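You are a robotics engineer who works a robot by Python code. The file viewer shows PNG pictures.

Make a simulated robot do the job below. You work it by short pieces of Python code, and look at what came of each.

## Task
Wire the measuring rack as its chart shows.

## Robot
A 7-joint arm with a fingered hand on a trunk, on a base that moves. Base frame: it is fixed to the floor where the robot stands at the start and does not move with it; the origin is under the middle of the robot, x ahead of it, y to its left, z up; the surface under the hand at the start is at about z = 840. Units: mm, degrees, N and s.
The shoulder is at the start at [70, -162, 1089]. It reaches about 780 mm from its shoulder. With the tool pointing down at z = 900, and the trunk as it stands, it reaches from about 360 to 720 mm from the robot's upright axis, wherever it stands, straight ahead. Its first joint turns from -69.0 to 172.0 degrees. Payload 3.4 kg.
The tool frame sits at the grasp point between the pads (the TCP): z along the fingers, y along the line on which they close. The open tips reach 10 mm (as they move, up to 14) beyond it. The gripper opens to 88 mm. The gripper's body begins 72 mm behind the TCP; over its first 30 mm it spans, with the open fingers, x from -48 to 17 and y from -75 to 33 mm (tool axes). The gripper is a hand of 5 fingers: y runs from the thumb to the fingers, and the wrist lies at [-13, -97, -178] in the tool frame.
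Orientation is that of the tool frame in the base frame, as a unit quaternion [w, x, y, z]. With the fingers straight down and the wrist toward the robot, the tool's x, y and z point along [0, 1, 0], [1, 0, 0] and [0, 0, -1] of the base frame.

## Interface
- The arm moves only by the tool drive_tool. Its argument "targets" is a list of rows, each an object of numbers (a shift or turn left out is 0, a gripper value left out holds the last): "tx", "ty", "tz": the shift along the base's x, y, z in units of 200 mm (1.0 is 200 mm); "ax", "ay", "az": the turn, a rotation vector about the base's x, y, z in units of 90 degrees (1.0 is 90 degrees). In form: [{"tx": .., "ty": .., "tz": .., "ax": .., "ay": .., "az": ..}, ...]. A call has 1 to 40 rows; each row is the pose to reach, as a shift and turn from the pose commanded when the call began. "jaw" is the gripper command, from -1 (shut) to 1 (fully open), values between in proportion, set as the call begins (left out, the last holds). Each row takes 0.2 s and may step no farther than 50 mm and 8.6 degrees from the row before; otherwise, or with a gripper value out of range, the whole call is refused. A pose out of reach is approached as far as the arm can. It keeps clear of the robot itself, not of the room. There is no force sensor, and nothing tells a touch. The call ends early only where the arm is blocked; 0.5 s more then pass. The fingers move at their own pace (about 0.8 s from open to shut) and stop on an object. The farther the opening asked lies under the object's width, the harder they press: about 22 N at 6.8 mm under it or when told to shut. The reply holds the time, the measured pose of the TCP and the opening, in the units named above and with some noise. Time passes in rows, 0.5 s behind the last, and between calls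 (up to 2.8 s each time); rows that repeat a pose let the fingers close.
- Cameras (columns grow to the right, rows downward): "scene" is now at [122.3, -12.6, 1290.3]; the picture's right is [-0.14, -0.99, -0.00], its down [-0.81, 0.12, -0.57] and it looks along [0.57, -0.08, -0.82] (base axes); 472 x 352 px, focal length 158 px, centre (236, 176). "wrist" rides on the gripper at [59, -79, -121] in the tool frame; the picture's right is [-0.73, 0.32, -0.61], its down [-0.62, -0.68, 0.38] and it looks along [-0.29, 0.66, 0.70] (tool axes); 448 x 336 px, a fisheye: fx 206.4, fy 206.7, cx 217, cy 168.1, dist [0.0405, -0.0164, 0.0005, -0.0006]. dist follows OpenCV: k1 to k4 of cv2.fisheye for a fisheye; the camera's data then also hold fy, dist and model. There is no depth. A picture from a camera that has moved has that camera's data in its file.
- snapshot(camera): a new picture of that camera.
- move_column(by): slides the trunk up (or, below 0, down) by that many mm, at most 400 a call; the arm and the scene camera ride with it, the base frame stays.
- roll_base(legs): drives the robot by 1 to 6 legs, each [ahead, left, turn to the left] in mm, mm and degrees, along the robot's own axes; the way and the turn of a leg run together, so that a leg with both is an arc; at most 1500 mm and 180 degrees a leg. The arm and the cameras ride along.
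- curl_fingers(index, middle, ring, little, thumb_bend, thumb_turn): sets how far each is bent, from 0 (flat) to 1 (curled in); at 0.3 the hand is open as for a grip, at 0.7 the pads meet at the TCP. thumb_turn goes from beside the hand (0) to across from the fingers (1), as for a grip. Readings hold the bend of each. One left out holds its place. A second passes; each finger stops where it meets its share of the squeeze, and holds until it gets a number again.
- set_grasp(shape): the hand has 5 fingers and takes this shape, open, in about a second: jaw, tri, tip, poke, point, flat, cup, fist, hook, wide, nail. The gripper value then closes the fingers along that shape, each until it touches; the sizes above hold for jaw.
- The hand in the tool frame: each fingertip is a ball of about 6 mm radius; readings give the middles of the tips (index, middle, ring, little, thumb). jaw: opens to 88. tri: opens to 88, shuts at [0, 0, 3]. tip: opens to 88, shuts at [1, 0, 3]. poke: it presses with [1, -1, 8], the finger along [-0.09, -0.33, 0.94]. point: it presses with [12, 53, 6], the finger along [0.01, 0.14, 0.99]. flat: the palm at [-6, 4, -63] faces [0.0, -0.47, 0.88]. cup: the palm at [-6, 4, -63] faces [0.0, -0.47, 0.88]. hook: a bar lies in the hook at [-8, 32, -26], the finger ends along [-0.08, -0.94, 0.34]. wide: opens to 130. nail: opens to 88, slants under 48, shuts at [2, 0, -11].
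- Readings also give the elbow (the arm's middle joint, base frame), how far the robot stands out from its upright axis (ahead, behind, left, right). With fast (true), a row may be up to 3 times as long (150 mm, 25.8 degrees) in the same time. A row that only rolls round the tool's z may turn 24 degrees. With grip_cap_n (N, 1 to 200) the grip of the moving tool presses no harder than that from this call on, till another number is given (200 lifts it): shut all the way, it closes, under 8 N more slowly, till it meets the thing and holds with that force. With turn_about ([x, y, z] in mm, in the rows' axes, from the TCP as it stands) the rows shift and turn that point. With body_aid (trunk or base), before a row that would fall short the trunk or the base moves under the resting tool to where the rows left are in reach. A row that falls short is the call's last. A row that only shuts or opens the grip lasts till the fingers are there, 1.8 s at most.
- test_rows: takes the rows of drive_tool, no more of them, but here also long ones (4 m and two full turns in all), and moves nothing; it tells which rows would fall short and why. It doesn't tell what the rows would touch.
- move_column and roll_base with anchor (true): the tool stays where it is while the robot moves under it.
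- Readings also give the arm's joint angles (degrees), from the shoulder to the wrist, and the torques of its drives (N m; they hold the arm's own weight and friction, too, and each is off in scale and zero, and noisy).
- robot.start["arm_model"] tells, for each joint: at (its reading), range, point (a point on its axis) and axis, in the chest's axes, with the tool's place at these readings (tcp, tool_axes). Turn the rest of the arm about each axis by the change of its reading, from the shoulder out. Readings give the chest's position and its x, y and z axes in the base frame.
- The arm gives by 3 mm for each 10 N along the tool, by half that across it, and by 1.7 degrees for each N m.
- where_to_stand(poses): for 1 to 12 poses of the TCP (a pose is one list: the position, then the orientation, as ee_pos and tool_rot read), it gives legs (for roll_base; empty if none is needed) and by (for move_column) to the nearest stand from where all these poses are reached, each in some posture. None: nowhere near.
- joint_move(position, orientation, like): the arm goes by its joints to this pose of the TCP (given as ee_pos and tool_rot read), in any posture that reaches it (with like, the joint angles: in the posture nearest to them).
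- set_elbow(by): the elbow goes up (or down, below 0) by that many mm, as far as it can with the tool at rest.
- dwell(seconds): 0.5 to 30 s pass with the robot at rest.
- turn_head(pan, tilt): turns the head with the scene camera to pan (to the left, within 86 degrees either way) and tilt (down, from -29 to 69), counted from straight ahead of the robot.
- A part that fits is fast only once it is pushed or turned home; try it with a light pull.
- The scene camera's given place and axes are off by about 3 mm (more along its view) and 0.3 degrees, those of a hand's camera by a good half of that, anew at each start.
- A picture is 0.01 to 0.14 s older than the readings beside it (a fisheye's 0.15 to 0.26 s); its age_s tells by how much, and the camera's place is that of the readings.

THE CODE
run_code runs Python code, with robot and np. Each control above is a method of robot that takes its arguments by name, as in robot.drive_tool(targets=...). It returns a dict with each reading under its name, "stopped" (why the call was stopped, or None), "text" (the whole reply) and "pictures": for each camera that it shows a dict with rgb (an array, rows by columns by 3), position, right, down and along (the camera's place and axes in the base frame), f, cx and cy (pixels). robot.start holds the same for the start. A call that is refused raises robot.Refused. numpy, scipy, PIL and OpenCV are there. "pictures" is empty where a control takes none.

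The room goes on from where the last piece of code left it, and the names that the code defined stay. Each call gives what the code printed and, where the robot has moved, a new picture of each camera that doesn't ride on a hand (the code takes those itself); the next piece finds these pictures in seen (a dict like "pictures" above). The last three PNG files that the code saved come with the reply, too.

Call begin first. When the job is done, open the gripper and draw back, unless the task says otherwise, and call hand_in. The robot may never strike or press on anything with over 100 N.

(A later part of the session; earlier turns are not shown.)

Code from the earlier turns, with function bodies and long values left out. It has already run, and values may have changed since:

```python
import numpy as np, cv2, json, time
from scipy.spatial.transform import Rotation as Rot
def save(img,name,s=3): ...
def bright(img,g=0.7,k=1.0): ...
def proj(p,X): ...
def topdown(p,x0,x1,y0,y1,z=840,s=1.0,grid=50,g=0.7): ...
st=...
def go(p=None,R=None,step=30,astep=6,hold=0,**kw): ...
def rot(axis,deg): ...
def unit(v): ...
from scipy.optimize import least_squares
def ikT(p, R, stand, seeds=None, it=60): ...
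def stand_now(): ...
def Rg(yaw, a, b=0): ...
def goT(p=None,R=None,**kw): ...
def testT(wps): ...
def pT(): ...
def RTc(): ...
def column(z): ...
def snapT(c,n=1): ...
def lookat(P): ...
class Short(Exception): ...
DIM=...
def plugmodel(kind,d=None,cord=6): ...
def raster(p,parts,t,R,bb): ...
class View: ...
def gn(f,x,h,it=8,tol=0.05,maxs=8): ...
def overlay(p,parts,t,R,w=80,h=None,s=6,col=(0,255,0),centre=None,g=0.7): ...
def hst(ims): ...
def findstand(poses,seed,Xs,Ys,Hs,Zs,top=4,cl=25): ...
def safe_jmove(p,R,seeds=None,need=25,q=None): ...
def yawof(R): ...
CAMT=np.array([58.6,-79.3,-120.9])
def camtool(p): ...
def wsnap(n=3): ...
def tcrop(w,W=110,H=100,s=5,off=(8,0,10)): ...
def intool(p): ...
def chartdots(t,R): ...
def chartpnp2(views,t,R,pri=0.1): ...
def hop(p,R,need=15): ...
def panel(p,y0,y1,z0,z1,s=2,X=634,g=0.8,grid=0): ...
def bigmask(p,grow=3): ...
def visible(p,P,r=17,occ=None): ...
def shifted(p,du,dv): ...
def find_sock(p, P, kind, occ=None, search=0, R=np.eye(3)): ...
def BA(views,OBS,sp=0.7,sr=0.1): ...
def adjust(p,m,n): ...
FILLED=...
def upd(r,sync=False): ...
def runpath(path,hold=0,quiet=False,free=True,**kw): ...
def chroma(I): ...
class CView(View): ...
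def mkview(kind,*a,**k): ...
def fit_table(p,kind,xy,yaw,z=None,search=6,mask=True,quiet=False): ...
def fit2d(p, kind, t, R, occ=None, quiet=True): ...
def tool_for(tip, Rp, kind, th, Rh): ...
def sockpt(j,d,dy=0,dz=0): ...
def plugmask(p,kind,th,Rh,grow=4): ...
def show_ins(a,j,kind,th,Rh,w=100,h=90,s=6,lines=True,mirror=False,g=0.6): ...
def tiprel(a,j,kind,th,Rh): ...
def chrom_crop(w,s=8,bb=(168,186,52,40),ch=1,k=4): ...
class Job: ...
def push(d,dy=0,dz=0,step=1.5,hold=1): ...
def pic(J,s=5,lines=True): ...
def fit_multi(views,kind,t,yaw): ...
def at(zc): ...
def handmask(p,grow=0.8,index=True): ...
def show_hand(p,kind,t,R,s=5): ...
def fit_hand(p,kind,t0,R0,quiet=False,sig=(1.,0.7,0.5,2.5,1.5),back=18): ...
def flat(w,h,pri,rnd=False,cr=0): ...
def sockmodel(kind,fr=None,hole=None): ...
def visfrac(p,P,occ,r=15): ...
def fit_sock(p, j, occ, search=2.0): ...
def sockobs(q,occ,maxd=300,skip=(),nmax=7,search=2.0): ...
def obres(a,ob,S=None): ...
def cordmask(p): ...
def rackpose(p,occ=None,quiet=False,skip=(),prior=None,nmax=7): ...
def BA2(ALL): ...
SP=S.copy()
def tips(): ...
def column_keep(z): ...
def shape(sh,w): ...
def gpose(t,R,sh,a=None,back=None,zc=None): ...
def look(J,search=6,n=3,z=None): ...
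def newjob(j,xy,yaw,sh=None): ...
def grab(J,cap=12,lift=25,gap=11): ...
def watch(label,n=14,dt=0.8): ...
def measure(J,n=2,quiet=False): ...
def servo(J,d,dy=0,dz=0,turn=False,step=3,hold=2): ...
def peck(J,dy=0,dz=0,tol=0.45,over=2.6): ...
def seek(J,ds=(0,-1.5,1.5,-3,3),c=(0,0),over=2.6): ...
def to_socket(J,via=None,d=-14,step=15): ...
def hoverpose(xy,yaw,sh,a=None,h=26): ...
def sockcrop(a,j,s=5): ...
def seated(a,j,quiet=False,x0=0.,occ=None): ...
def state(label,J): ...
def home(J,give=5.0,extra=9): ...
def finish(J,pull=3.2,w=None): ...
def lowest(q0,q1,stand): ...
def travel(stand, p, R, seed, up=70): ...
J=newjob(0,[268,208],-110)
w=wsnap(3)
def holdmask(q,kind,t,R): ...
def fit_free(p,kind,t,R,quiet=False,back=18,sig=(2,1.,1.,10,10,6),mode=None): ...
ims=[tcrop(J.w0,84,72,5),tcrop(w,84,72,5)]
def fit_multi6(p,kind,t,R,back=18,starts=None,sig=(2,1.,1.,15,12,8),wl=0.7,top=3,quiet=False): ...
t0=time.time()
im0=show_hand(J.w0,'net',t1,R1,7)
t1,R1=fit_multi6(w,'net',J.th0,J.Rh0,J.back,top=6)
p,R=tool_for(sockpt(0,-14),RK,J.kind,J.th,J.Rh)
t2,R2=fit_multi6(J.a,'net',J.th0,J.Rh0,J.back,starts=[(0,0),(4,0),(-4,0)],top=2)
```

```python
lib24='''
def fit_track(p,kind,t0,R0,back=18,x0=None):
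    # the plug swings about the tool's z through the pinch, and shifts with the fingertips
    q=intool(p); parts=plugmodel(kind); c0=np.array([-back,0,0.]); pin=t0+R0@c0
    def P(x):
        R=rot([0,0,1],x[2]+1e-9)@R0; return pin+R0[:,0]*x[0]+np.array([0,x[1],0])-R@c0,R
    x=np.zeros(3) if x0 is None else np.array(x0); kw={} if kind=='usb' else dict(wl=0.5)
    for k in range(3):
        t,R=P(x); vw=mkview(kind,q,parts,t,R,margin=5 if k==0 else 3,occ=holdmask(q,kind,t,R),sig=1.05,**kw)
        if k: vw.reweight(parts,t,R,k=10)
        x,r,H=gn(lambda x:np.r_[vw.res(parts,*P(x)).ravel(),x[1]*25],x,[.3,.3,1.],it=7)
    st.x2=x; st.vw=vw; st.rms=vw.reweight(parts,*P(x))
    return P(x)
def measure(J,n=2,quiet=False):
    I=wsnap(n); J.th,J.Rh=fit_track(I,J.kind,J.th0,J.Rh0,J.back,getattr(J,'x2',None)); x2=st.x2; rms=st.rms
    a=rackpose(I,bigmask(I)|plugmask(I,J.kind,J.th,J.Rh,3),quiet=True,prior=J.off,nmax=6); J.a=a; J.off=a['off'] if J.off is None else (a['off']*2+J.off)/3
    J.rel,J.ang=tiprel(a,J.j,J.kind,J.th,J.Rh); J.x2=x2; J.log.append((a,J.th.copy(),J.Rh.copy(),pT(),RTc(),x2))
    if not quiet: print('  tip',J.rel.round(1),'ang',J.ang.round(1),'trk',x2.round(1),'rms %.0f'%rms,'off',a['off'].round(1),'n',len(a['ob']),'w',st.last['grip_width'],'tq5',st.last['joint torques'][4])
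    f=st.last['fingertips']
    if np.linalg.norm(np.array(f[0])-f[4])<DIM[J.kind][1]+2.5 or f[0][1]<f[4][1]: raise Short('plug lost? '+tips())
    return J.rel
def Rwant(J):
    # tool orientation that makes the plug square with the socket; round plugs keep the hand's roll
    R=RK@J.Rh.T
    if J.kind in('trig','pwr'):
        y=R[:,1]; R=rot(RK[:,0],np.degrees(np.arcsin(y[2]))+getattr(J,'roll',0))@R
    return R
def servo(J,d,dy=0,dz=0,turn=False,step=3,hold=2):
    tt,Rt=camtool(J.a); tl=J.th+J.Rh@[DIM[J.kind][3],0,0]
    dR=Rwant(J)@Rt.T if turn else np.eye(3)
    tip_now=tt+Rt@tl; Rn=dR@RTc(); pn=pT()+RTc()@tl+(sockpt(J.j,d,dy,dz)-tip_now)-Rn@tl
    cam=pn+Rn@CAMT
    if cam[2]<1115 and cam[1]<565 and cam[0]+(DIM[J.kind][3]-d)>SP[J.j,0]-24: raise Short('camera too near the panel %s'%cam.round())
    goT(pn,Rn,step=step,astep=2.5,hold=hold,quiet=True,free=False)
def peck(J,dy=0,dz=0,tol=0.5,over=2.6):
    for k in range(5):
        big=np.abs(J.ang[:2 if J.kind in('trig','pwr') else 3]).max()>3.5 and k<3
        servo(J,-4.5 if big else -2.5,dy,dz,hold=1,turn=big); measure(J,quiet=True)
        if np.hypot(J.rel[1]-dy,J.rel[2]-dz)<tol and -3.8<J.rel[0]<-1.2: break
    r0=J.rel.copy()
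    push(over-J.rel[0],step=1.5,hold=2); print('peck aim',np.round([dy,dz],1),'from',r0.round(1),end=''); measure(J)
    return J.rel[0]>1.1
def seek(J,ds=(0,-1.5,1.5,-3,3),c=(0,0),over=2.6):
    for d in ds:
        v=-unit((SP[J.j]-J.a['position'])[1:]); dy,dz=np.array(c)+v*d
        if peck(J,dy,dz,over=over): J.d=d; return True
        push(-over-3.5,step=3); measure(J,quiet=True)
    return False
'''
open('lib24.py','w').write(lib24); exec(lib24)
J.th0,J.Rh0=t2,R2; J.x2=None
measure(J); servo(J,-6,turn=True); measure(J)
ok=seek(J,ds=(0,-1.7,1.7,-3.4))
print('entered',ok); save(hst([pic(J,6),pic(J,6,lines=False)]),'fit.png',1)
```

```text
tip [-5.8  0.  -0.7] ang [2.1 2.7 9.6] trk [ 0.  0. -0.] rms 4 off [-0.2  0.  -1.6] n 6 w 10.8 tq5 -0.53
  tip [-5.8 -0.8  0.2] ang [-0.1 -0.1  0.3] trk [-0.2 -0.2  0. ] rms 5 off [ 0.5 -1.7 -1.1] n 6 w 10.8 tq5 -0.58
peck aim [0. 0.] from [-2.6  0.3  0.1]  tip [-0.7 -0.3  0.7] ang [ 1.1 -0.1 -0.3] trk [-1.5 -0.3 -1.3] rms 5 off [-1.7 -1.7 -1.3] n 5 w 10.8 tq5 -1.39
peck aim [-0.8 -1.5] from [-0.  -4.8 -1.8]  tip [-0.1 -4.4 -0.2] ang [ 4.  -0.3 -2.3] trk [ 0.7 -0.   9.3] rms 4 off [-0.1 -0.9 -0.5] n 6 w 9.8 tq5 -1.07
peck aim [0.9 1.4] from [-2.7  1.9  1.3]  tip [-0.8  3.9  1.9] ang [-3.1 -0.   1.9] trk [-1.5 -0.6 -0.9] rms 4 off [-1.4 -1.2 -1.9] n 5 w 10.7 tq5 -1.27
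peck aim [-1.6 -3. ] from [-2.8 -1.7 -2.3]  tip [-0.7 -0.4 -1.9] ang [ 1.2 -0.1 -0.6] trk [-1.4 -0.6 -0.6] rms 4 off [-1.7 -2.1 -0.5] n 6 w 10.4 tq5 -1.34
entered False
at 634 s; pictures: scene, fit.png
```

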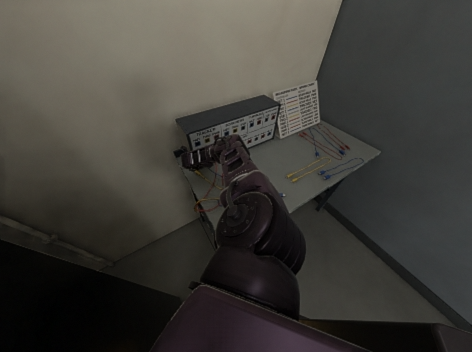

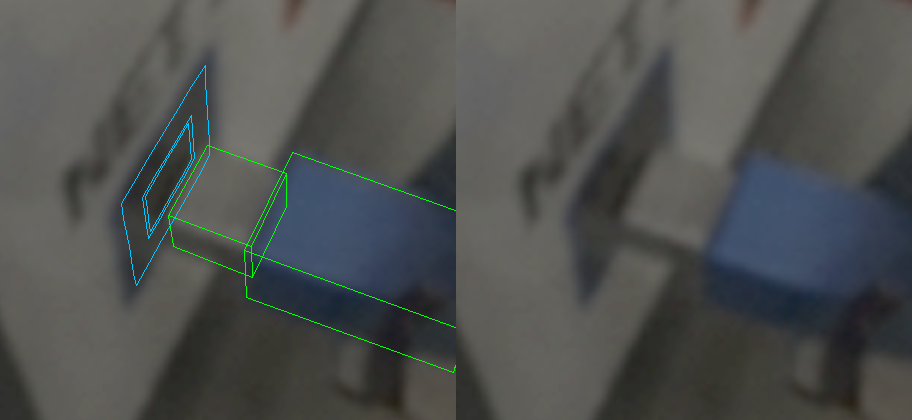

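```python
C=np.array([l[2].T@((l[0]['tips'][0]+l[0]['tips'][4])/2-l[1]) for l in J.log[4:]]); print(len(C),C.mean(0),C.std(0))
print([ (round(l[5][2]),) +tuple(np.round([l[0]['tips'][0][0],l[0]['tips'][4][0]],1)) for l in J.log[4:]])
t3,R3=fit_multi6(J.a,'net',J.th,J.Rh,J.back,starts=[(0,0),(4,0),(-4,0)],top=2)
def peck(J,dy=0,dz=0,tol=0.45,over=2.2):
    for k in range(6):
        big=np.abs(J.ang[:2 if J.kind in('trig','pwr') else 3]).max()>4.5 and k in (1,3)
        servo(J,-4.5 if big else -2.6,dy,dz,hold=1,turn=big); measure(J,quiet=True)
        if np.hypot(J.rel[1]-dy,J.rel[2]-dz)<tol and -3.8<J.rel[0]<-1.5: break
    else:
        if np.hypot(J.rel[1]-dy,J.rel[2]-dz)>1.2: print('peck skipped',J.rel.round(1)); return None
    r0=J.rel.copy(); a0=J.ang.copy()
    push(over-J.rel[0],step=1.5,hold=2); print('peck aim',np.round([dy,dz],1),'from',r0.round(1),a0.round(0),end=''); measure(J)
    return J.rel[0]>0.7
def seek(J,ds=(0,-1.5,1.5,-3,3),c=(0,0),over=2.2):
    for d in ds:
        v=-unit((SP[J.j]-J.a['position'])[1:]); dy,dz=np.array(c)+v*d
        for k in range(2):
            ok=peck(J,dy,dz,over=over)
            if ok is not None: break
        if ok: J.d=d; return True
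        if ok is not None: push(-over-4,step=3); measure(J,quiet=True)
    return False
ok=seek(J,ds=(-1.4,1.5,-4.3,3))
print('entered',ok); save(hst([pic(J,6),pic(J,6,lines=False)]),'fit.png',1)
```

```text
25 [-20.81   3.06   6.15] [1.12 0.67 0.65]
[(-1, np.float64(-0.4), np.float64(0.2)), (-1, np.float64(-0.4), np.float64(0.2)), (-1, np.float64(-0.4), np.float64(-0.5)), (11, np.float64(0.7), np.float64(4.4)), (6, np.float64(-0.4), np.float64(2.0)), (14, np.float64(1.1), np.float64(-4.1)), (1, np.float64(1.1), np.float64(3.4)), (4, np.float64(1.1), np.float64(3.0)), (11, np.float64(1.1), np.float64(3.2)), (9, np.float64(1.1), np.float64(1.9)), (-6, np.float64(1.1), np.float64(-5.4)), (9, np.float64(1.0), np.float64(3.8)), (-4, np.float64(1.0), np.float64(-1.3)), (-2, np.float64(1.0), np.float64(2.3)), (7, np.float64(0.6), np.float64(-2.2)), (4, np.float64(0.6), np.float64(1.4)), (-1, np.float64(0.4), np.float64(-2.6)), (1, np.float64(0.8), np.float64(1.2)), (2, np.float64(0.8), np.float64(2.4)), (3, np.float64(0.8), np.float64(0.9)), (3, np.float64(0.8), np.float64(0.9)), (3, np.float64(0.8), np.float64(0.9)), (2, np.float64(0.8), np.float64(0.9)), (-1, np.float64(0.9), np.float64(-0.8)), (0, np.float64(0.9), np.float64(0.2))]
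  cost 64461 along,y,z,pitch,yaw,roll [ 0.2 -0.3 -0.8  0.3 -0.2 -2.2] tip [24.6  1.9 25. ]
  cost 64483 along,y,z,pitch,yaw,roll [ 0.2 -0.5 -0.9  0.3 -0.2 -2.3] tip [24.5  2.  25.1]
peck skipped [-3.1  0.7 -1.4]
peck aim [-0.7 -1.2] from [-3.3 -0.6 -1.4] [-1. -0.  0.]  tip [-0.9 -1.7 -0.4] ang [ 1.  -0.4 -0.8] trk [-1.6 -0.4 -0.3] rms 5 off [-1.8 -2.4 -1.3] n 5 w 10.3 tq5 -1.43
peck aim [0.7 1.3] from [-2.9  0.4  2.2] [-2. -0.  1.]  tip [-0.7 -0.2  1.9] ang [-2.4 -0.4  1.3] trk [-0.6 -0.2  3.8] rms 5 off [-2.2 -1.4 -1.1] n 6 w 10.4 tq5 -1.22
peck aim [-2.1 -3.8] from [-2.8 -2.1 -3.6] [-0. -0.  0.]  tip [-0.3 -2.8 -4.1] ang [-0.1 -0.4 -0.2] trk [-1.2 -0.3  1. ] rms 4 off [-1.9 -2.7 -1.2] n 6 w 10.2 tq5 -1.25
peck aim [1.5 2.6] from [-2.   1.3  2.8] [-3. -0.  2.]  tip [-0.8  2.5  3.5] ang [-0.8 -0.4  0.3] trk [-0.9 -0.5  1.9] rms 4 off [-1.7 -1.9 -0.1] n 6 w 10.1 tq5 -1.3
entered False
at 656 s; pictures: scene, fit.png
```

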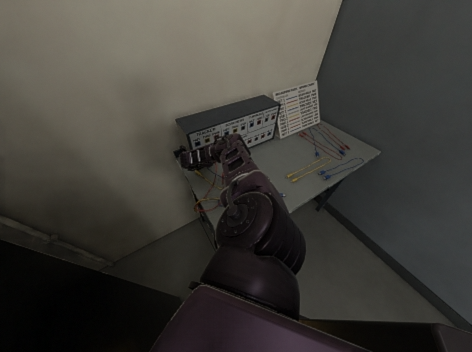

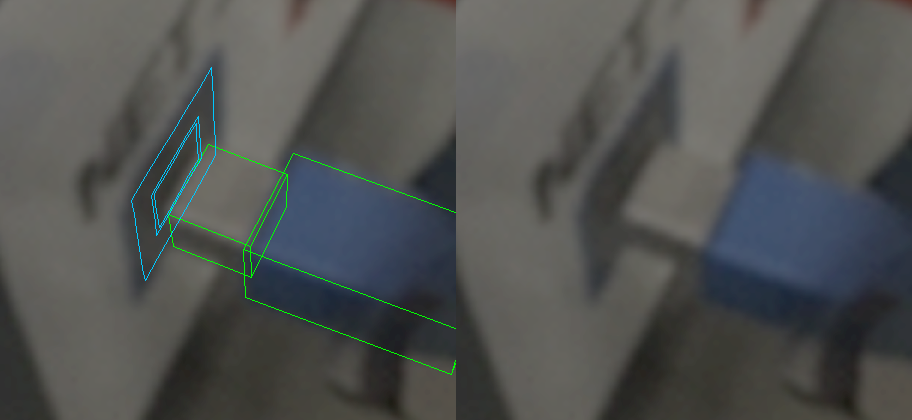

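```python
def recenter(J,logs=None,gain=1.0):
    # slide the plug model along the line of sight until the fingertips are centred on it
    logs=logs or J.log
    C=np.array([l[2].T@((l[0]['tips'][0]+l[0]['tips'][4])/2-l[1]) for l in logs]).mean(0)
    pin=J.th0+J.Rh0@[-J.back,0,0]; v=unit(CAMT-pin); d=gain*C[1]/(J.Rh0.T@v)[1]
    print('pinch in plug',C.round(1),'-> nearer by %.1f'%d); return d
def slide(J,d):
    tip=J.th0+J.Rh0@[DIM[J.kind][3],0,0]; v=unit(CAMT-tip); J.bias=getattr(J,'bias',0)+d; return v*d
d=recenter(J,J.log[4:])
ok=seek(J,ds=(-d,-d+1.2,-d-1.4))
print('entered',ok); save(hst([pic(J,6),pic(J,6,lines=False)]),'fit.png',1)
```

```text
pinch in plug [-20.6   2.9   6.3] -> nearer by 6.2
peck aim [-3.1 -5.4] from [-2.2 -3.5 -5.4] [-1. -0.  0.]  tip [ 0.9 -4.2 -6.8] ang [-1.7 -0.4  0.9] trk [ 0.3 -0.1  3. ] rms 4 off [-0.3 -1.2 -1.2] n 6 w 10.2 tq5 -0.72
entered True
at 659 s; pictures: scene, fit.png
```

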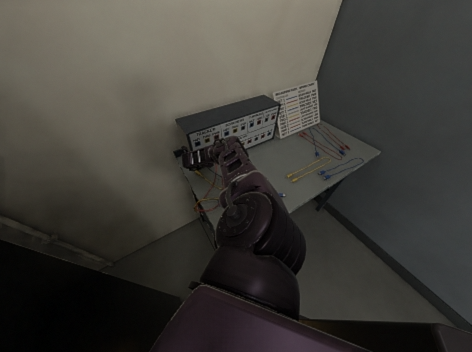

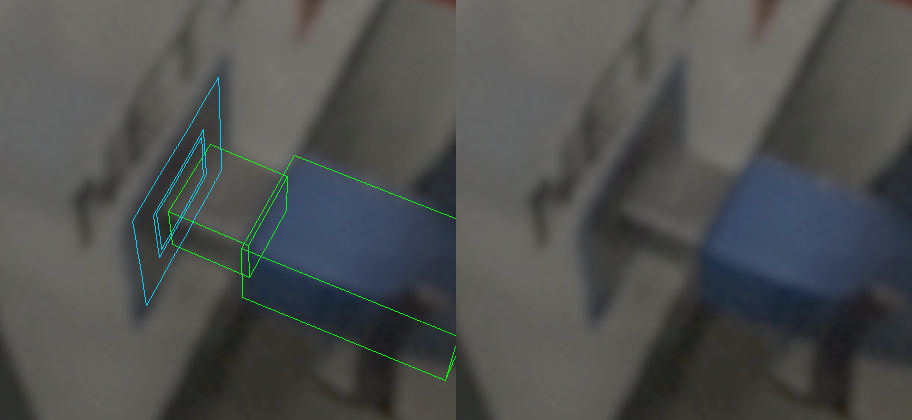

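```python
ims=[]
for k in range(4):
    d0=J.rel[0]; push(2.0,step=1.0); measure(J); ims.append(pic(J,5,lines=False))
    if J.rel[0]-d0<0.3: break
print(tips())
save(hst(ims),'fit.png',1)
```

```text
tip [ 1.7 -4.  -6.9] ang [-1.7 -0.4  0.9] trk [-0.1 -0.1  3.1] rms 4 off [-1.1 -0.9 -1.3] n 5 w 10.2 tq5 -1.06
  tip [ 2.8 -4.5 -6.7] ang [-1.8 -0.4  0.8] trk [-0.7 -0.3  3. ] rms 4 off [-1.3 -1.5 -1.2] n 5 w 10.2 tq5 -1.32
  tip [ 3.4 -4.1 -6.6] ang [-0.1 -0.4 -0.2] trk [-1.1 -0.3  1. ] rms 4 off [-2.1 -1.9 -1.1] n 5 w 10.2 tq5 -1.45
  tip [ 5.2 -4.3 -6.8] ang [ 0.  -0.4 -0.3] trk [-1.1 -0.1  0.8] rms 4 off [-2.3 -2.  -1.3] n 5 w 10.2 tq5 -1.47
ix [1.4, 11.6, 2.8] th [0.2, -11.5, 2.7] d 23.1 w 10.2
at 662 s; pictures: scene, fit.png
```

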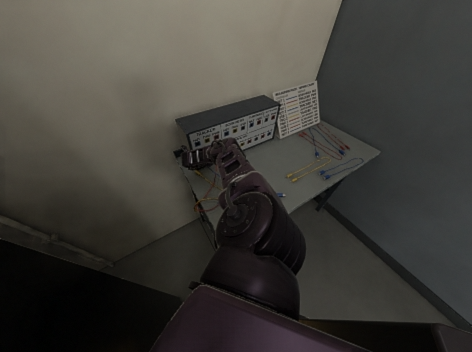

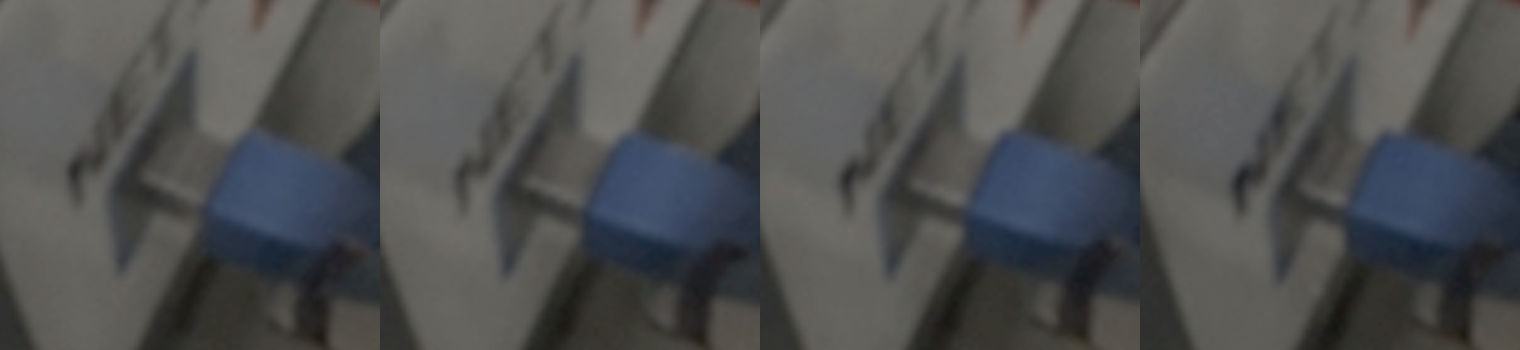

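```python
def home(J,give=5.0,extra=9,bias=0.):
    J.off0=getattr(J,'offn',None)
    if J.off0 is None: J.off0=J.log[-2][0]['off'].copy(); J.off0[0]-=0.2
    hx0=camtool(J.a)[0][0]; need=DIM[J.kind][3]+0.8-J.rel[0]+bias; J.hx0,J.need=hx0,need
    go(hold=2,jaw=-1,grip_cap_n=200,quiet=True,free=False); ims=[]
    push(min(need,6),step=1.2); state('push',J)
    for k in range(10):
        if J.hx-hx0>need+extra or (J.give>give and J.hx-hx0>need) or J.give>give+2.5: break
        push(2.0,step=1.0); im=state('push',J)
    print('advanced %.1f of %.1f'%(J.hx-hx0,need))
    return [sockcrop(J.a,J.j)]
J.offn=np.array([0.,-1,-1.2])
ims=home(J,bias=1.5)
save(hst(ims),'fit.png',1)
```

```text
push handX 616.3 give 5.5 off [-4.5 -2.7 -0.1] tq45 [-1.1, -2.3] camX 606 w 10.2
   push handX 617.6 give 6.2 off [-5.2 -2.5  0.1] tq45 [-2.18, -2.77] camX 607 w 10.2
   push handX 620.4 give 5.3 off [-4.5 -1.5  0.1] tq45 [-1.75, -2.47] camX 609 w 10.2
   push handX 621.5 give 6.3 off [-5.2 -1.9 -0.2] tq45 [-2.01, -3.1] camX 611 w 10.2
advanced 9.1 of 8.8
at 667 s; pictures: scene, fit.png
```

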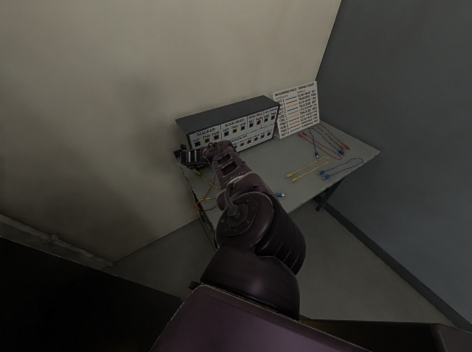

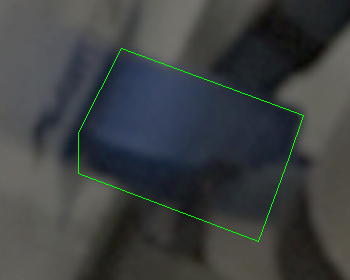

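```python
push(1.5,step=1); ims=[state('push',J)]
ims+=finish(J)
save(hst(ims),'fit.png',1); save(bright(J.a['rgb']),'wrist.png',2)
```

```text
push handX 622.4 give 6.9 off [-5.9 -2.2  0.2] tq45 [-1.99, -2.44] camX 612 w 10.2
   pull handX 620.1 give -0.9 off [ 1.3 -1.2 -0.8] tq45 [-0.39, 0.12] camX 609 w 10.3
   press handX 622.5 give 4.4 off [-3.4 -1.8 -0.4] tq45 [-1.59, -1.94] camX 612 w 10.3
seated NET 1 depth,across,turn [ 0.1  -0.97  0.28]
at 676 s; pictures: scene, fit.png, wrist.png
```

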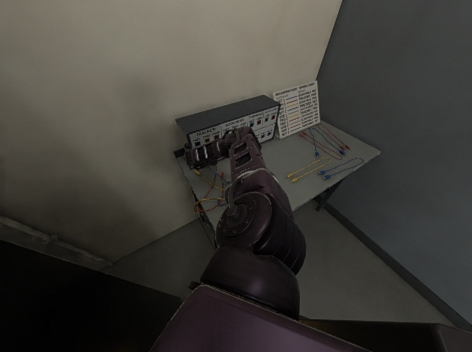

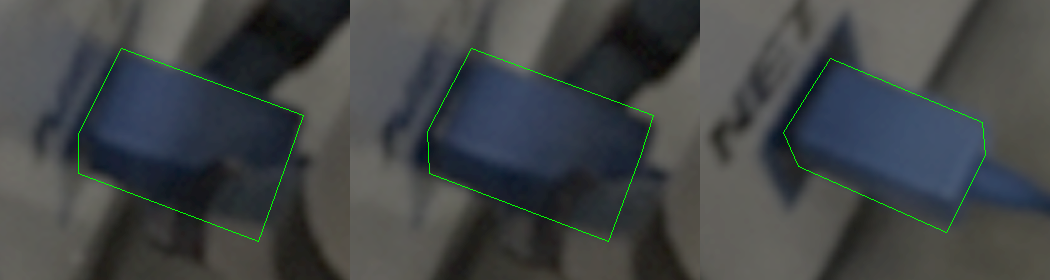

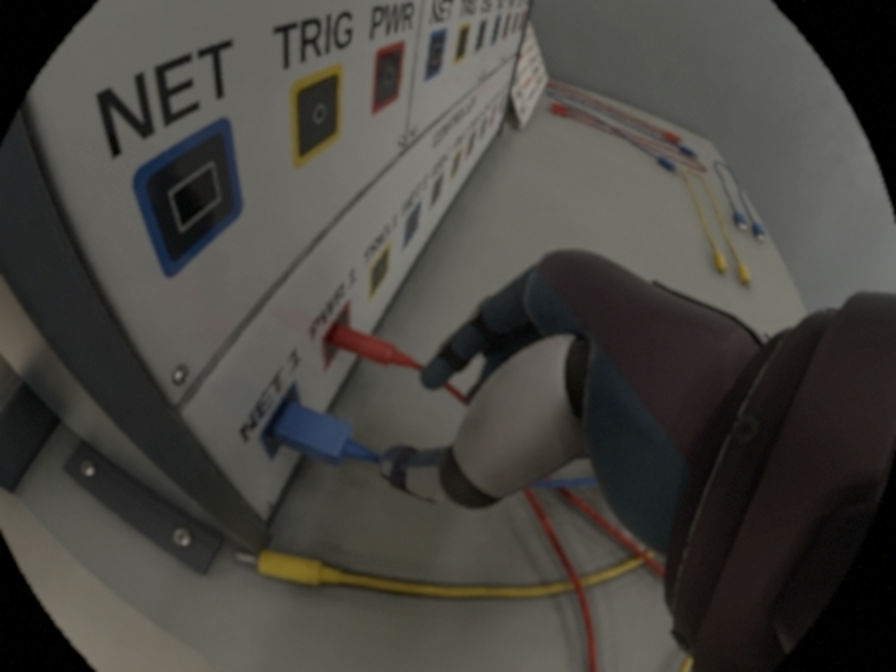

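```python
def survey(p,R,x0,x1,y0,y1,s=2,seed=None):
    hop(p,R,need=20) if seed is None else safe_jmove(p,R,seed,need=20)
    w=wsnap(3); return w,topdown(w,x0,x1,y0,y1,z=844,s=s,grid=50,g=0.55)
goT([560,480,1000],quiet=True)
w1,im1=survey([420,380,1000],Rg(-30,25),170,650,180,620,seed=[st.q])
save(im1,'top.png',1); save(bright(w1['rgb']),'wrist.png',2)
```

```text
jmove [ -32.  115.  -31.  102. -104.   62.   15.] ((np.float64(64.37734140325927), 'rack', 25), array([420., 358., 978.]), array([ 560.,  480., 1005.]))
t 679.9 posT [ 420.2  379.5 1000.2] err [ 0.2 -0.5  0.2] rerr [ 0.2  0.  -0. ] q [  15   96  -58  100 -119   82    8] elb [ 244  394 1337] w 28.7 chz 1324.2
at 680 s; pictures: scene, top.png, wrist.png
```

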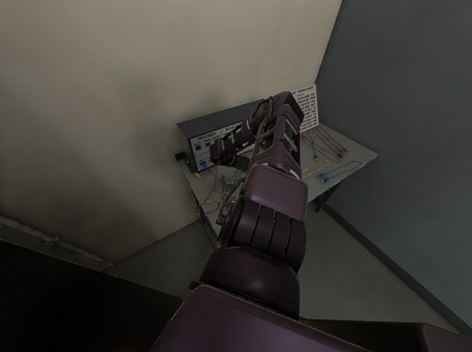

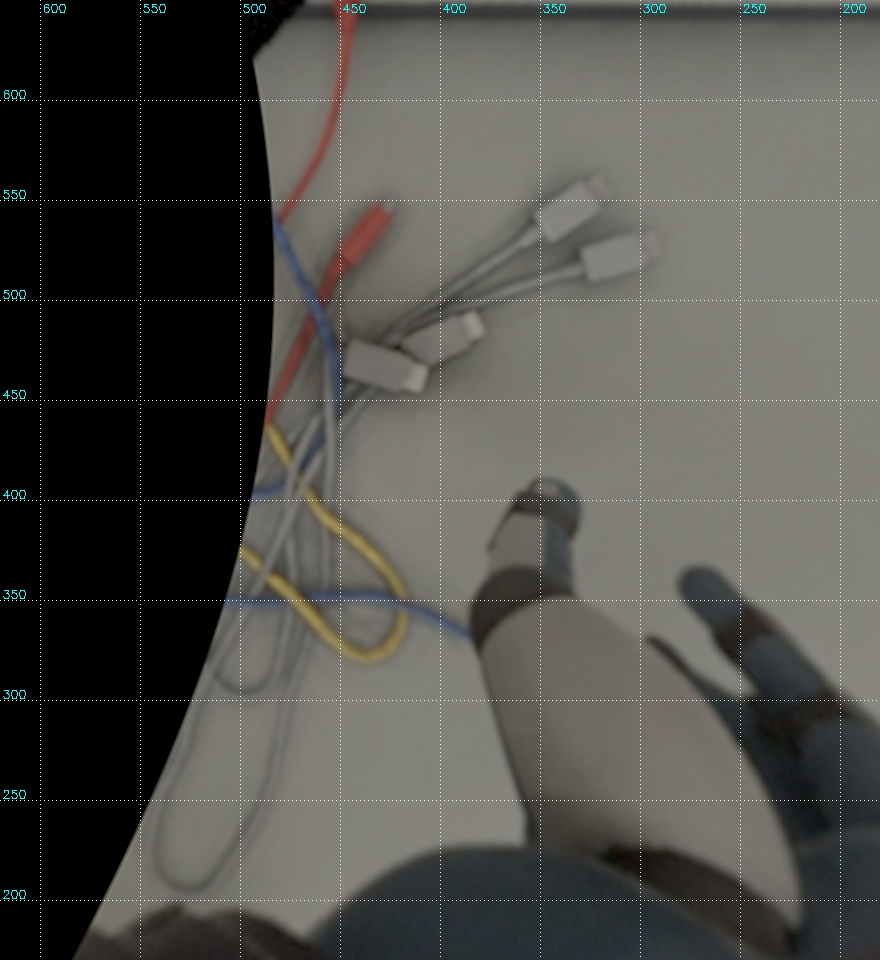

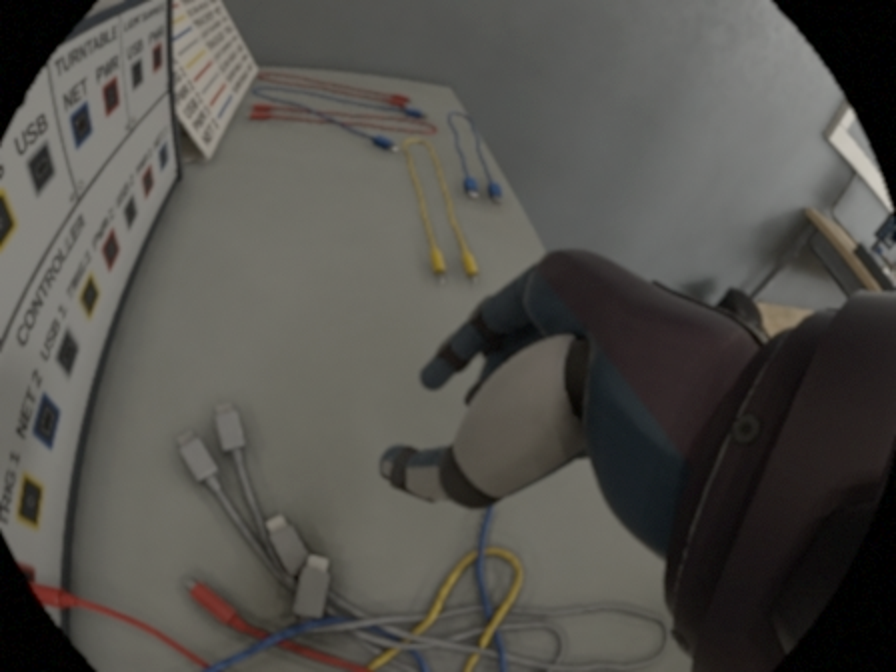

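```python
for p,R in (([420,540,990],Rg(-30,25,0)),([420,560,990],Rg(-45,25,15))):
    q,e,m,el,wr=ikT(p,R,stand_now(),[st.q,[40,60,-110,80,-100,70,30]]); print(q.round(),e,m)
column(1420)
w2,im2=survey([430,520,1000],Rg(-40,25,10),170,650,230,620,s=2.6,seed=[st.q,[40,60,-110,80,-100,70,30]])
save(im2,'top.png',1); save(bright(w2['rgb'],0.6),'wrist.png',3)
```

```text
[ 105.   65. -147.  102. -103.   81.   28.] 63.08661015387986 0.0
[ 100.   73. -137.  104. -103.   81.   41.] 19.4731569918214 0.0
t 681.8 posT [ 420.   379.1 1094.6] err [0. 0. 0.] rerr [0. 0. 0.] q [  14   97  -57  100 -119   82    8] elb [ 241  395 1437] w 28.7 chz 1416.0
jmove [  70.   70. -117.   89. -111.   78.   31.] ((np.float64(145.013714890526), 'table', 25), array([395., 380., 995.]), array([ 430.,  520., 1098.]))
t 683.8 posT [ 429.9  522.3 1000.1] err [-0.1  2.3  0.1] rerr [ 0.2 -0.1 -0.1] q [  71   70 -118   89 -111   77   31] elb [ 302  481 1363] w 28.7 chz 1419.0
at 684 s; pictures: scene, top.png, wrist.png
```

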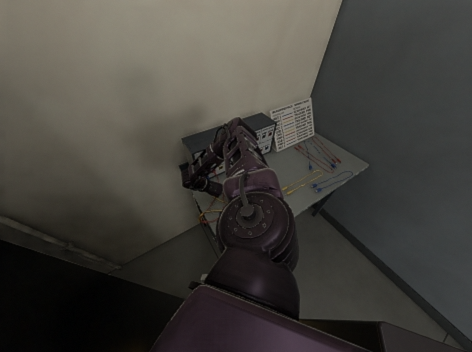

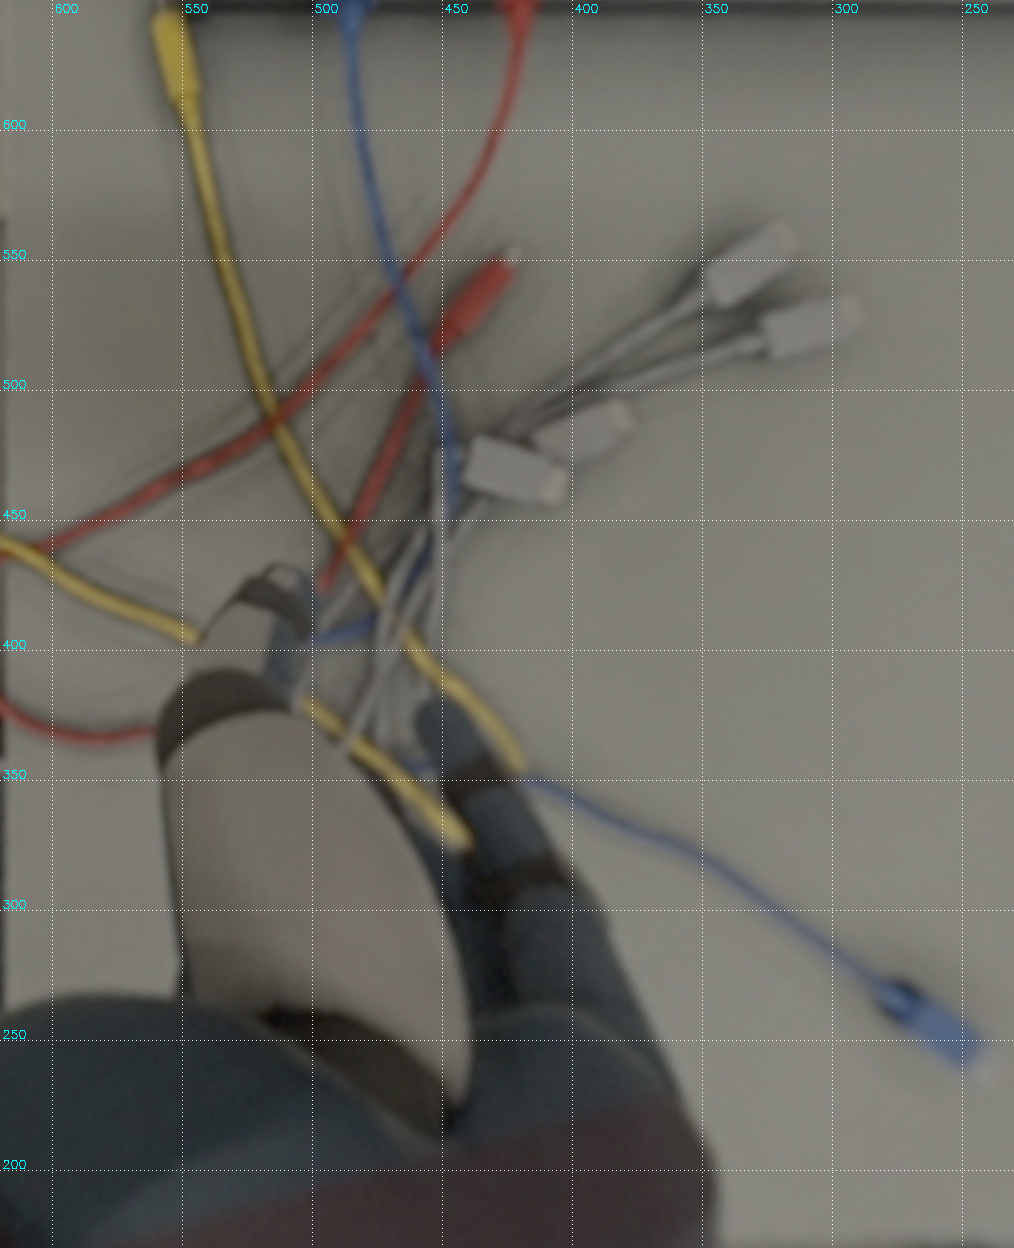

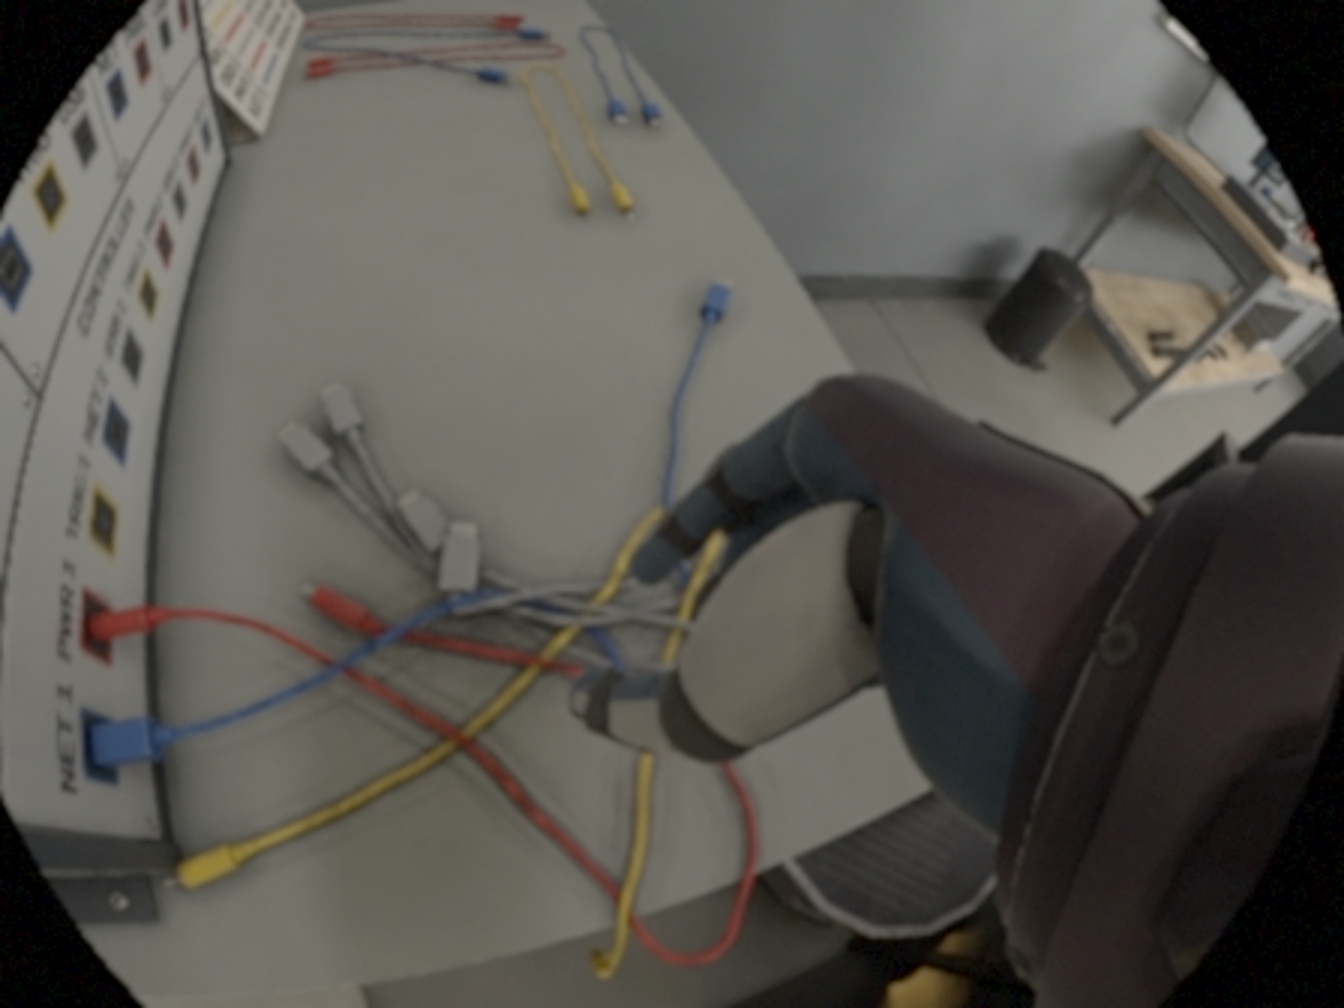

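```python
a=rackpose(w2,quiet=True); t,R=fit_table(a,'trig',[642,555],12,search=6)
pk=[hoverpose(t[:2],yawof(R),'nail'),gpose(t,R,'nail')]; print(pk[1][0])
res=findstand(pk,[[76,30,-115,50,-135,55,-30]],(-140,-100,-75),(705,),(10,25,40),(1250,1300,1350,1400),top=4,cl=5)
res=findstand([([565,389,905],Rg(0,34)),([627,389,891],Rg(0,34))],[[76,30,-115,50,-135,55,-30]],(-140,-100),(705,),(10,25,40),(1250,1300,1350),top=4,cl=5)
save(overlay(a,plugmodel('trig'),t,R,90,70,7),'fit.png',1)
```

```text
fit trig [641.2 555.9 846.2] 12.9 rms 2.8
[626.48 548.93 835.78]
22.8 42 (-140, 705, 40, 1250) [  63.   63. -108.   59. -141.   54.  -15.] [  60.   53. -108.   41. -135.   47.  -21.]
20.0 42 (-100, 705, 25, 1250) [  72.   48. -115.   66. -144.   61.  -12.] [  67.   39. -114.   49. -140.   54.  -16.]
18.9 42 (-75, 705, 10, 1250) [  74.   29. -119.   61. -142.   62.  -14.] [  69.   20. -118.   42. -138.   55.  -20.]
17.1 42 (-100, 705, 40, 1300) [  57.   62. -110.   63. -147.   54.   -3.] [  54.   52. -110.   45. -141.   47.   -7.]
at 684 s; pictures: fit.png
```

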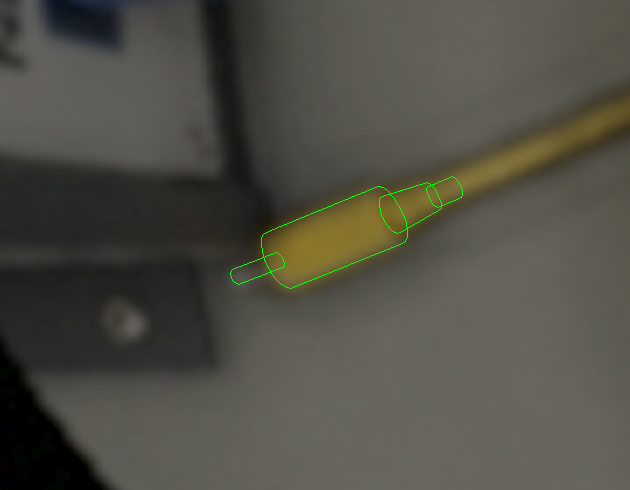

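```python
import time,os,inspect
print(os.listdir('.'))
print(stand_now(), pT(), FILLED)
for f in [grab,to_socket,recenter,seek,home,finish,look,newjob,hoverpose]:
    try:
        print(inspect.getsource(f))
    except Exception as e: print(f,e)
```

```text
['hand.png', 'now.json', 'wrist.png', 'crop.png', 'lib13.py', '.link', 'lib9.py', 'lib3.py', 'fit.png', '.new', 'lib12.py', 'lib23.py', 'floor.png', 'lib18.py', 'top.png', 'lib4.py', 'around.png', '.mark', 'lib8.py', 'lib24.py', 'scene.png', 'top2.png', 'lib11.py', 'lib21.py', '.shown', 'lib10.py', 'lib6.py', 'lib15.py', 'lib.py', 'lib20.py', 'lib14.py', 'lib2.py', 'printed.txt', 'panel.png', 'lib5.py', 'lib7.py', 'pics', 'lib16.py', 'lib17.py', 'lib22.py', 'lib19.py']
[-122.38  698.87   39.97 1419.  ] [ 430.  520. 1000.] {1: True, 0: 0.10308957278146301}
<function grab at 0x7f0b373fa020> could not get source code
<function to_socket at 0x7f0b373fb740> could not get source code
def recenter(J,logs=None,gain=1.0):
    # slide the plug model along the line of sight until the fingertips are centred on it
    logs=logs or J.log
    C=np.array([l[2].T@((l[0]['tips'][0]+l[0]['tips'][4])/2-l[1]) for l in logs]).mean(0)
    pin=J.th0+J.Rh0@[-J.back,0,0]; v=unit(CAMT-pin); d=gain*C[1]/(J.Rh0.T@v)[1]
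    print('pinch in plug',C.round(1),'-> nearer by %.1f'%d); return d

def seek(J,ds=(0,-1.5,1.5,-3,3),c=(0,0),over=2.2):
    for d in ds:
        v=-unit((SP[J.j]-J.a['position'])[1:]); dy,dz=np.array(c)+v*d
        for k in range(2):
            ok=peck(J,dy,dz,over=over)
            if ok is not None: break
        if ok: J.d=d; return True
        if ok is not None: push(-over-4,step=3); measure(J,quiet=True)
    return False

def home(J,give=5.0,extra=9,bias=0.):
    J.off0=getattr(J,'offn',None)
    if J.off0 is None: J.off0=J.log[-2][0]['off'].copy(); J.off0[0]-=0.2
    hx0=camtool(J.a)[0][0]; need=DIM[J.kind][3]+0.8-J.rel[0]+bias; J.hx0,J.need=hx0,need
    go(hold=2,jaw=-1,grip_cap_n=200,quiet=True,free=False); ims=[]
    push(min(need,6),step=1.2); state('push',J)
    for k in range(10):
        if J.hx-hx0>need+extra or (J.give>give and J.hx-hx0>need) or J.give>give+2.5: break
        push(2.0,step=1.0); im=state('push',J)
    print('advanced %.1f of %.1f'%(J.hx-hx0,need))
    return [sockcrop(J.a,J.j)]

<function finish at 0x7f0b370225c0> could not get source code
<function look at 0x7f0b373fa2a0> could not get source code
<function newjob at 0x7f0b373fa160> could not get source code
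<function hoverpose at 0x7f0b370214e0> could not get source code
at 684 s; pictures: none, as the robot has not moved
```

```python
import types
s=''
for k,v in list(globals().items()):
    if isinstance(v,types.FunctionType) and v.__globals__ is globals():
        s+=k+str(inspect.signature(v)).replace(' ','')[:90]+'; '
print(s[:4900])
```

```text
save(img,name,s=3); bright(img,g=0.7,k=1.0); camR(p); proj(p,X); ray(p,u,v); onplane(p,u,v,P0,n); onz(p,u,v,z=840); tri(obs); rect(p,O,U,V,w,h,s=1.0); topdown(p,x0,x1,y0,y1,z=840,s=1.0,grid=50,g=0.7); q2R(q); R2q(R); snap(c,n=1); T(*obs); fk_chest(q); upd(r,sync=False); info(r=None); row(p,R,p0,R0); interp(p0,R0,p1,R1,step=30,astep=6); mkpath(wps,step=30,astep=6); runpath(path,hold=0,quiet=False,free=True,**kw); go(p=None,R=None,step=30,astep=6,hold=0,**kw); test(wps); rot(axis,deg); unit(v); toT(p); frT(p); lineplane(p,a,b); logR(R); ik_chest(p,R,q0,it=60,cen=True); ikT(p,R,stand,seeds=None,it=60); stand_now(); Rg(yaw,a,b=0); Rchart(yaw,lean); goT(p=None,R=None,**kw); pathT(wps,step=30,astep=6,**kw); testT(wps); pT(); RTc(); jmoveT(p,R,like); column(z); snapT(c,n=1); lookat(P); crop(p,P,w=60,h=None,s=5,g=0.7); base_now(); baseto(X,Y,h=None,anchor=False,quiet=False); pretest(path); cv(p); box(x0,x1,w,h,zc=0); cyl(x0,x1,r0,r1=None,n=20,nh=2); plugmodel(kind,d=None,cord=6); raster(p,parts,t,R,bb); gb(a,s); gn(f,x,h,it=8,tol=0.05,maxs=8); ypr(yaw,pitch=0,roll=0); overlay(p,parts,t,R,w=80,h=None,s=6,col=(0,255,0),centre=None,g=0.7); fit1(p,kind,t,R,d=None,occ=None,rounds=3); fitdims(kind,items,free,sig=0.9,zc=None,table=840); cmp(vw,parts,t,R,s=5); vst(ims); hst(ims); chartpts(ch=None); spheres(q,stand); boxd(P,lo,hi); clear(S,chart=True); minclear(q,stand,arm_only=False,chart=True); jclear(q0,q1,stand,n=20); findstand(poses,seed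,Xs,Ys,Hs,Zs,top=4,cl=25); safe_jmove(p,R,seeds=None,need=25,q=None); base_path_clear(q,stands,z); safe_base(X,Y,h=None,need=25,dry=False,quiet=False); poseq(q,stand=None); jmoveq(q,need=25); yawof(R); angs(R); camtool(p); handmask(p,grow=0.8,index=True); wsnap(n=3); fit_table(p,kind,xy,yaw,z=None,search=6,mask=True,quiet=False); grasp_pose(t,R,a=35,back=18,zc=None); jawfor(w); drawmask(im,p,P,w,h,s,m); tcrop(w,W=110,H=100,s=5,off=(8,0,10)); intool(p); holdmask(q,kind,t,R); nominal_inhand(a=35,back=18); fit_hand(p,kind,t0,R0,quiet=False,sig=(1.0,0.7,0.5,2.5,1.5),back=18); show_hand(p,kind,t,R,s=5); dots(p,P,sc=2); arc(B,f,a); chartR(yaw,lean,roll=0); chartfit(p,t,R,show=True); chartdots(t,R); chartpnp(p,obs,t,R,sc,pri=0.1); chartpnp2(views,t,R,pri=0.1); hop(p,R,need=15); panel(p,y0,y1,z0,z1,s=2,X=634,g=0.8,grid=0); bigmask(p,grow=3); visible(p,P,r=17,occ=None); flat(w,h,pri,rnd=False,cr=0); sockmodel(kind,fr=None,hole=None); shifted(p,du,dv); find_sock(p,P,kind,occ=None,search=0,R=array([[1.,0.,0.],
[0.,1.,0.],
[0.,0.,1.]])); adjust(p,m,n); BA(views,OBS,sp=0.7,sr=0.1); rackpose(p,occ=None,quiet=False,skip=(),prior=None,nmax=7); _runpath0(path,hold=0,quiet=False,check=True,soft=False,**kw); chroma(I); mkview(kind,*a,**k); fit2d(p,kind,t,R,occ=None,quiet=True); tool_for(tip,Rp,kind,th,Rh); sockpt(j,d,dy=0,dz=0); plugmask(p,kind,th,Rh,grow=4); show_ins(a,j,kind,th,Rh,w=100,h=90,s=6,lines=True,mirror=False,g=0.6); tiprel(a,j,kind,th,Rh); chrom_crop(w,s=8,bb=(168,186,52,40),ch=1,k=4); measure(J,n=2,quiet=False); servo(J,d,dy=0,dz=0,turn=False,step=3,hold=2); push(d,dy=0,dz=0,step=1.5,hold=1); pic(J,s=5,lines=True); tips(); column_keep(z); fit_multi(views,kind,t,yaw); at(zc); _handmask_tip(p,grow=0.8,index=True); fit_free(p,kind,t,R,quiet=False,back=18,sig=(2,1.0,1.0,10,10,6),mode=None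); visfrac(p,P,occ,r=15); fit_sock(p,j,occ,search=2.0); sockobs(q,occ,maxd=300,skip=(),nmax=7,search=2.0); obres(a,ob,S=None); cordmask(p); BA2(ALL); shape(sh,w); gpose(t,R,sh,a=None,back=None,zc=None); hoverpose(xy,yaw,sh,a=None,h=26); look(J,search=6,n=3,z=None); newjob(j,xy,yaw,sh=None); grab(J,cap=12,lift=25,gap=11); peck(J,dy=0,dz=0,tol=0.45,over=2.2); watch(label,n=14,dt=0.8); seek(J,ds=(0,-1.5,1.5,-3,3),c=(0,0),over=2.2); to_socket(J,via=None,d=-14,step=15); state(label,J); seated(a,j,quiet=False,x0=0.0,occ=None); sockcrop(a,j,s=5); home(J,give=5.0,extra=9,bias=0.0); finish(J,pull=3.2,w=None); lowest(q0,q1,stand); travel(stand,p,R,seed,up=70); fit_multi6(p,kind,t,R,back=18,starts=None,sig=(2,1.0,1.0,15,12,8),wl=0.7,top=3,quiet=False); fit_track(p,kind,t0,R0,back=18,x0=None); Rwant(J); recenter(J,logs=None,gain=1.0); slide(J,d); survey(p,R,x0,x1,y0,y1,s=2,seed=None); f(xy,yaw,sh,a=None,h=26);
at 684 s; pictures: none, as the robot has not moved
```

```python
lookat([500,480,840])
s=snapT('scene',4); w=wsnap(3)
save(bright(s['rgb']),'scene.png',2)
save(bright(w['rgb']),'wrist.png',2)
save(topdown(s,160,700,150,650,z=845,s=1.6,grid=50),'top.png',1)
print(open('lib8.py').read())
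```

```text
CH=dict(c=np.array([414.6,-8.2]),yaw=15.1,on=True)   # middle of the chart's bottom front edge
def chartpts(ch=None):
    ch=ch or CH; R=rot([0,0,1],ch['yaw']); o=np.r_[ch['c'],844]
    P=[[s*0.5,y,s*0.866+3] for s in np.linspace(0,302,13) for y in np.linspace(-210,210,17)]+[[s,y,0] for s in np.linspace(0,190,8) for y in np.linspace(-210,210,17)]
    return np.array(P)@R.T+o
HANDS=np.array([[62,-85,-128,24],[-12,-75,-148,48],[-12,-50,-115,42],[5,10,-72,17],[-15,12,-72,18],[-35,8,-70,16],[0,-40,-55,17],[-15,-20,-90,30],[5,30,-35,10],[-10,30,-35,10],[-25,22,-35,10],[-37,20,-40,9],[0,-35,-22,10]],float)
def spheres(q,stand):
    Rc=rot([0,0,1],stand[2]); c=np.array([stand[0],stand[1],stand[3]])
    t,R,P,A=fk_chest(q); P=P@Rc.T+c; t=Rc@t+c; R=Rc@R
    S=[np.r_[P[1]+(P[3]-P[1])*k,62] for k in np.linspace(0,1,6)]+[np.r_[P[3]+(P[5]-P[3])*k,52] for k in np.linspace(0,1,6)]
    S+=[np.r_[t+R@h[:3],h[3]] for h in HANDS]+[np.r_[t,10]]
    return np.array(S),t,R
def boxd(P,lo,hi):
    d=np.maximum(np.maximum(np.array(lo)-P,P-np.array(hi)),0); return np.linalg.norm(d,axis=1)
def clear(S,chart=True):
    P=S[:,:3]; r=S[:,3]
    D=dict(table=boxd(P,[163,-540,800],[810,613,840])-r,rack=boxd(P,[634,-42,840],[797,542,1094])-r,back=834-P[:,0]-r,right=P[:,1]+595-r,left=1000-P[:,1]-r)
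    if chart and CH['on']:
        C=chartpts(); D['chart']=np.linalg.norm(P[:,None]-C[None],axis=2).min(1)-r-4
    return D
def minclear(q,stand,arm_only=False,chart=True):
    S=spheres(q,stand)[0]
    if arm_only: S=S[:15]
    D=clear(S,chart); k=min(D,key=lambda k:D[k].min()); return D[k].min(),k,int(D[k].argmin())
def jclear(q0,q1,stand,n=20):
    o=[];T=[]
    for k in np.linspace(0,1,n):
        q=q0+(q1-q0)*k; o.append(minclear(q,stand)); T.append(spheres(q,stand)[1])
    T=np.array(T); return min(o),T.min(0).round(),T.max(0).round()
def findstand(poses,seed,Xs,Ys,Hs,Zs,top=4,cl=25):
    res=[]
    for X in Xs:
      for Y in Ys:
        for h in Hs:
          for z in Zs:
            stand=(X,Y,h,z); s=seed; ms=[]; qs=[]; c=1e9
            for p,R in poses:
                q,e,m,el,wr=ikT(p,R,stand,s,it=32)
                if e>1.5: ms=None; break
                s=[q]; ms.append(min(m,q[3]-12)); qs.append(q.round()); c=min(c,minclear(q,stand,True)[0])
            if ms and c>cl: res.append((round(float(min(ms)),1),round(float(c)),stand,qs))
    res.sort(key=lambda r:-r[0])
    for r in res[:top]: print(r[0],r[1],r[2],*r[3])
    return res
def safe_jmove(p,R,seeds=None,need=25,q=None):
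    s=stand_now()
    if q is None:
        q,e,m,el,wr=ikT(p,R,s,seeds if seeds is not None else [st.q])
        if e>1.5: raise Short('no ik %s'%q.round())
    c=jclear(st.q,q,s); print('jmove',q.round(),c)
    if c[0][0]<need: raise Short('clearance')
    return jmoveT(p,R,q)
at 685 s; pictures: scene, scene.png, wrist.png, top.png
```

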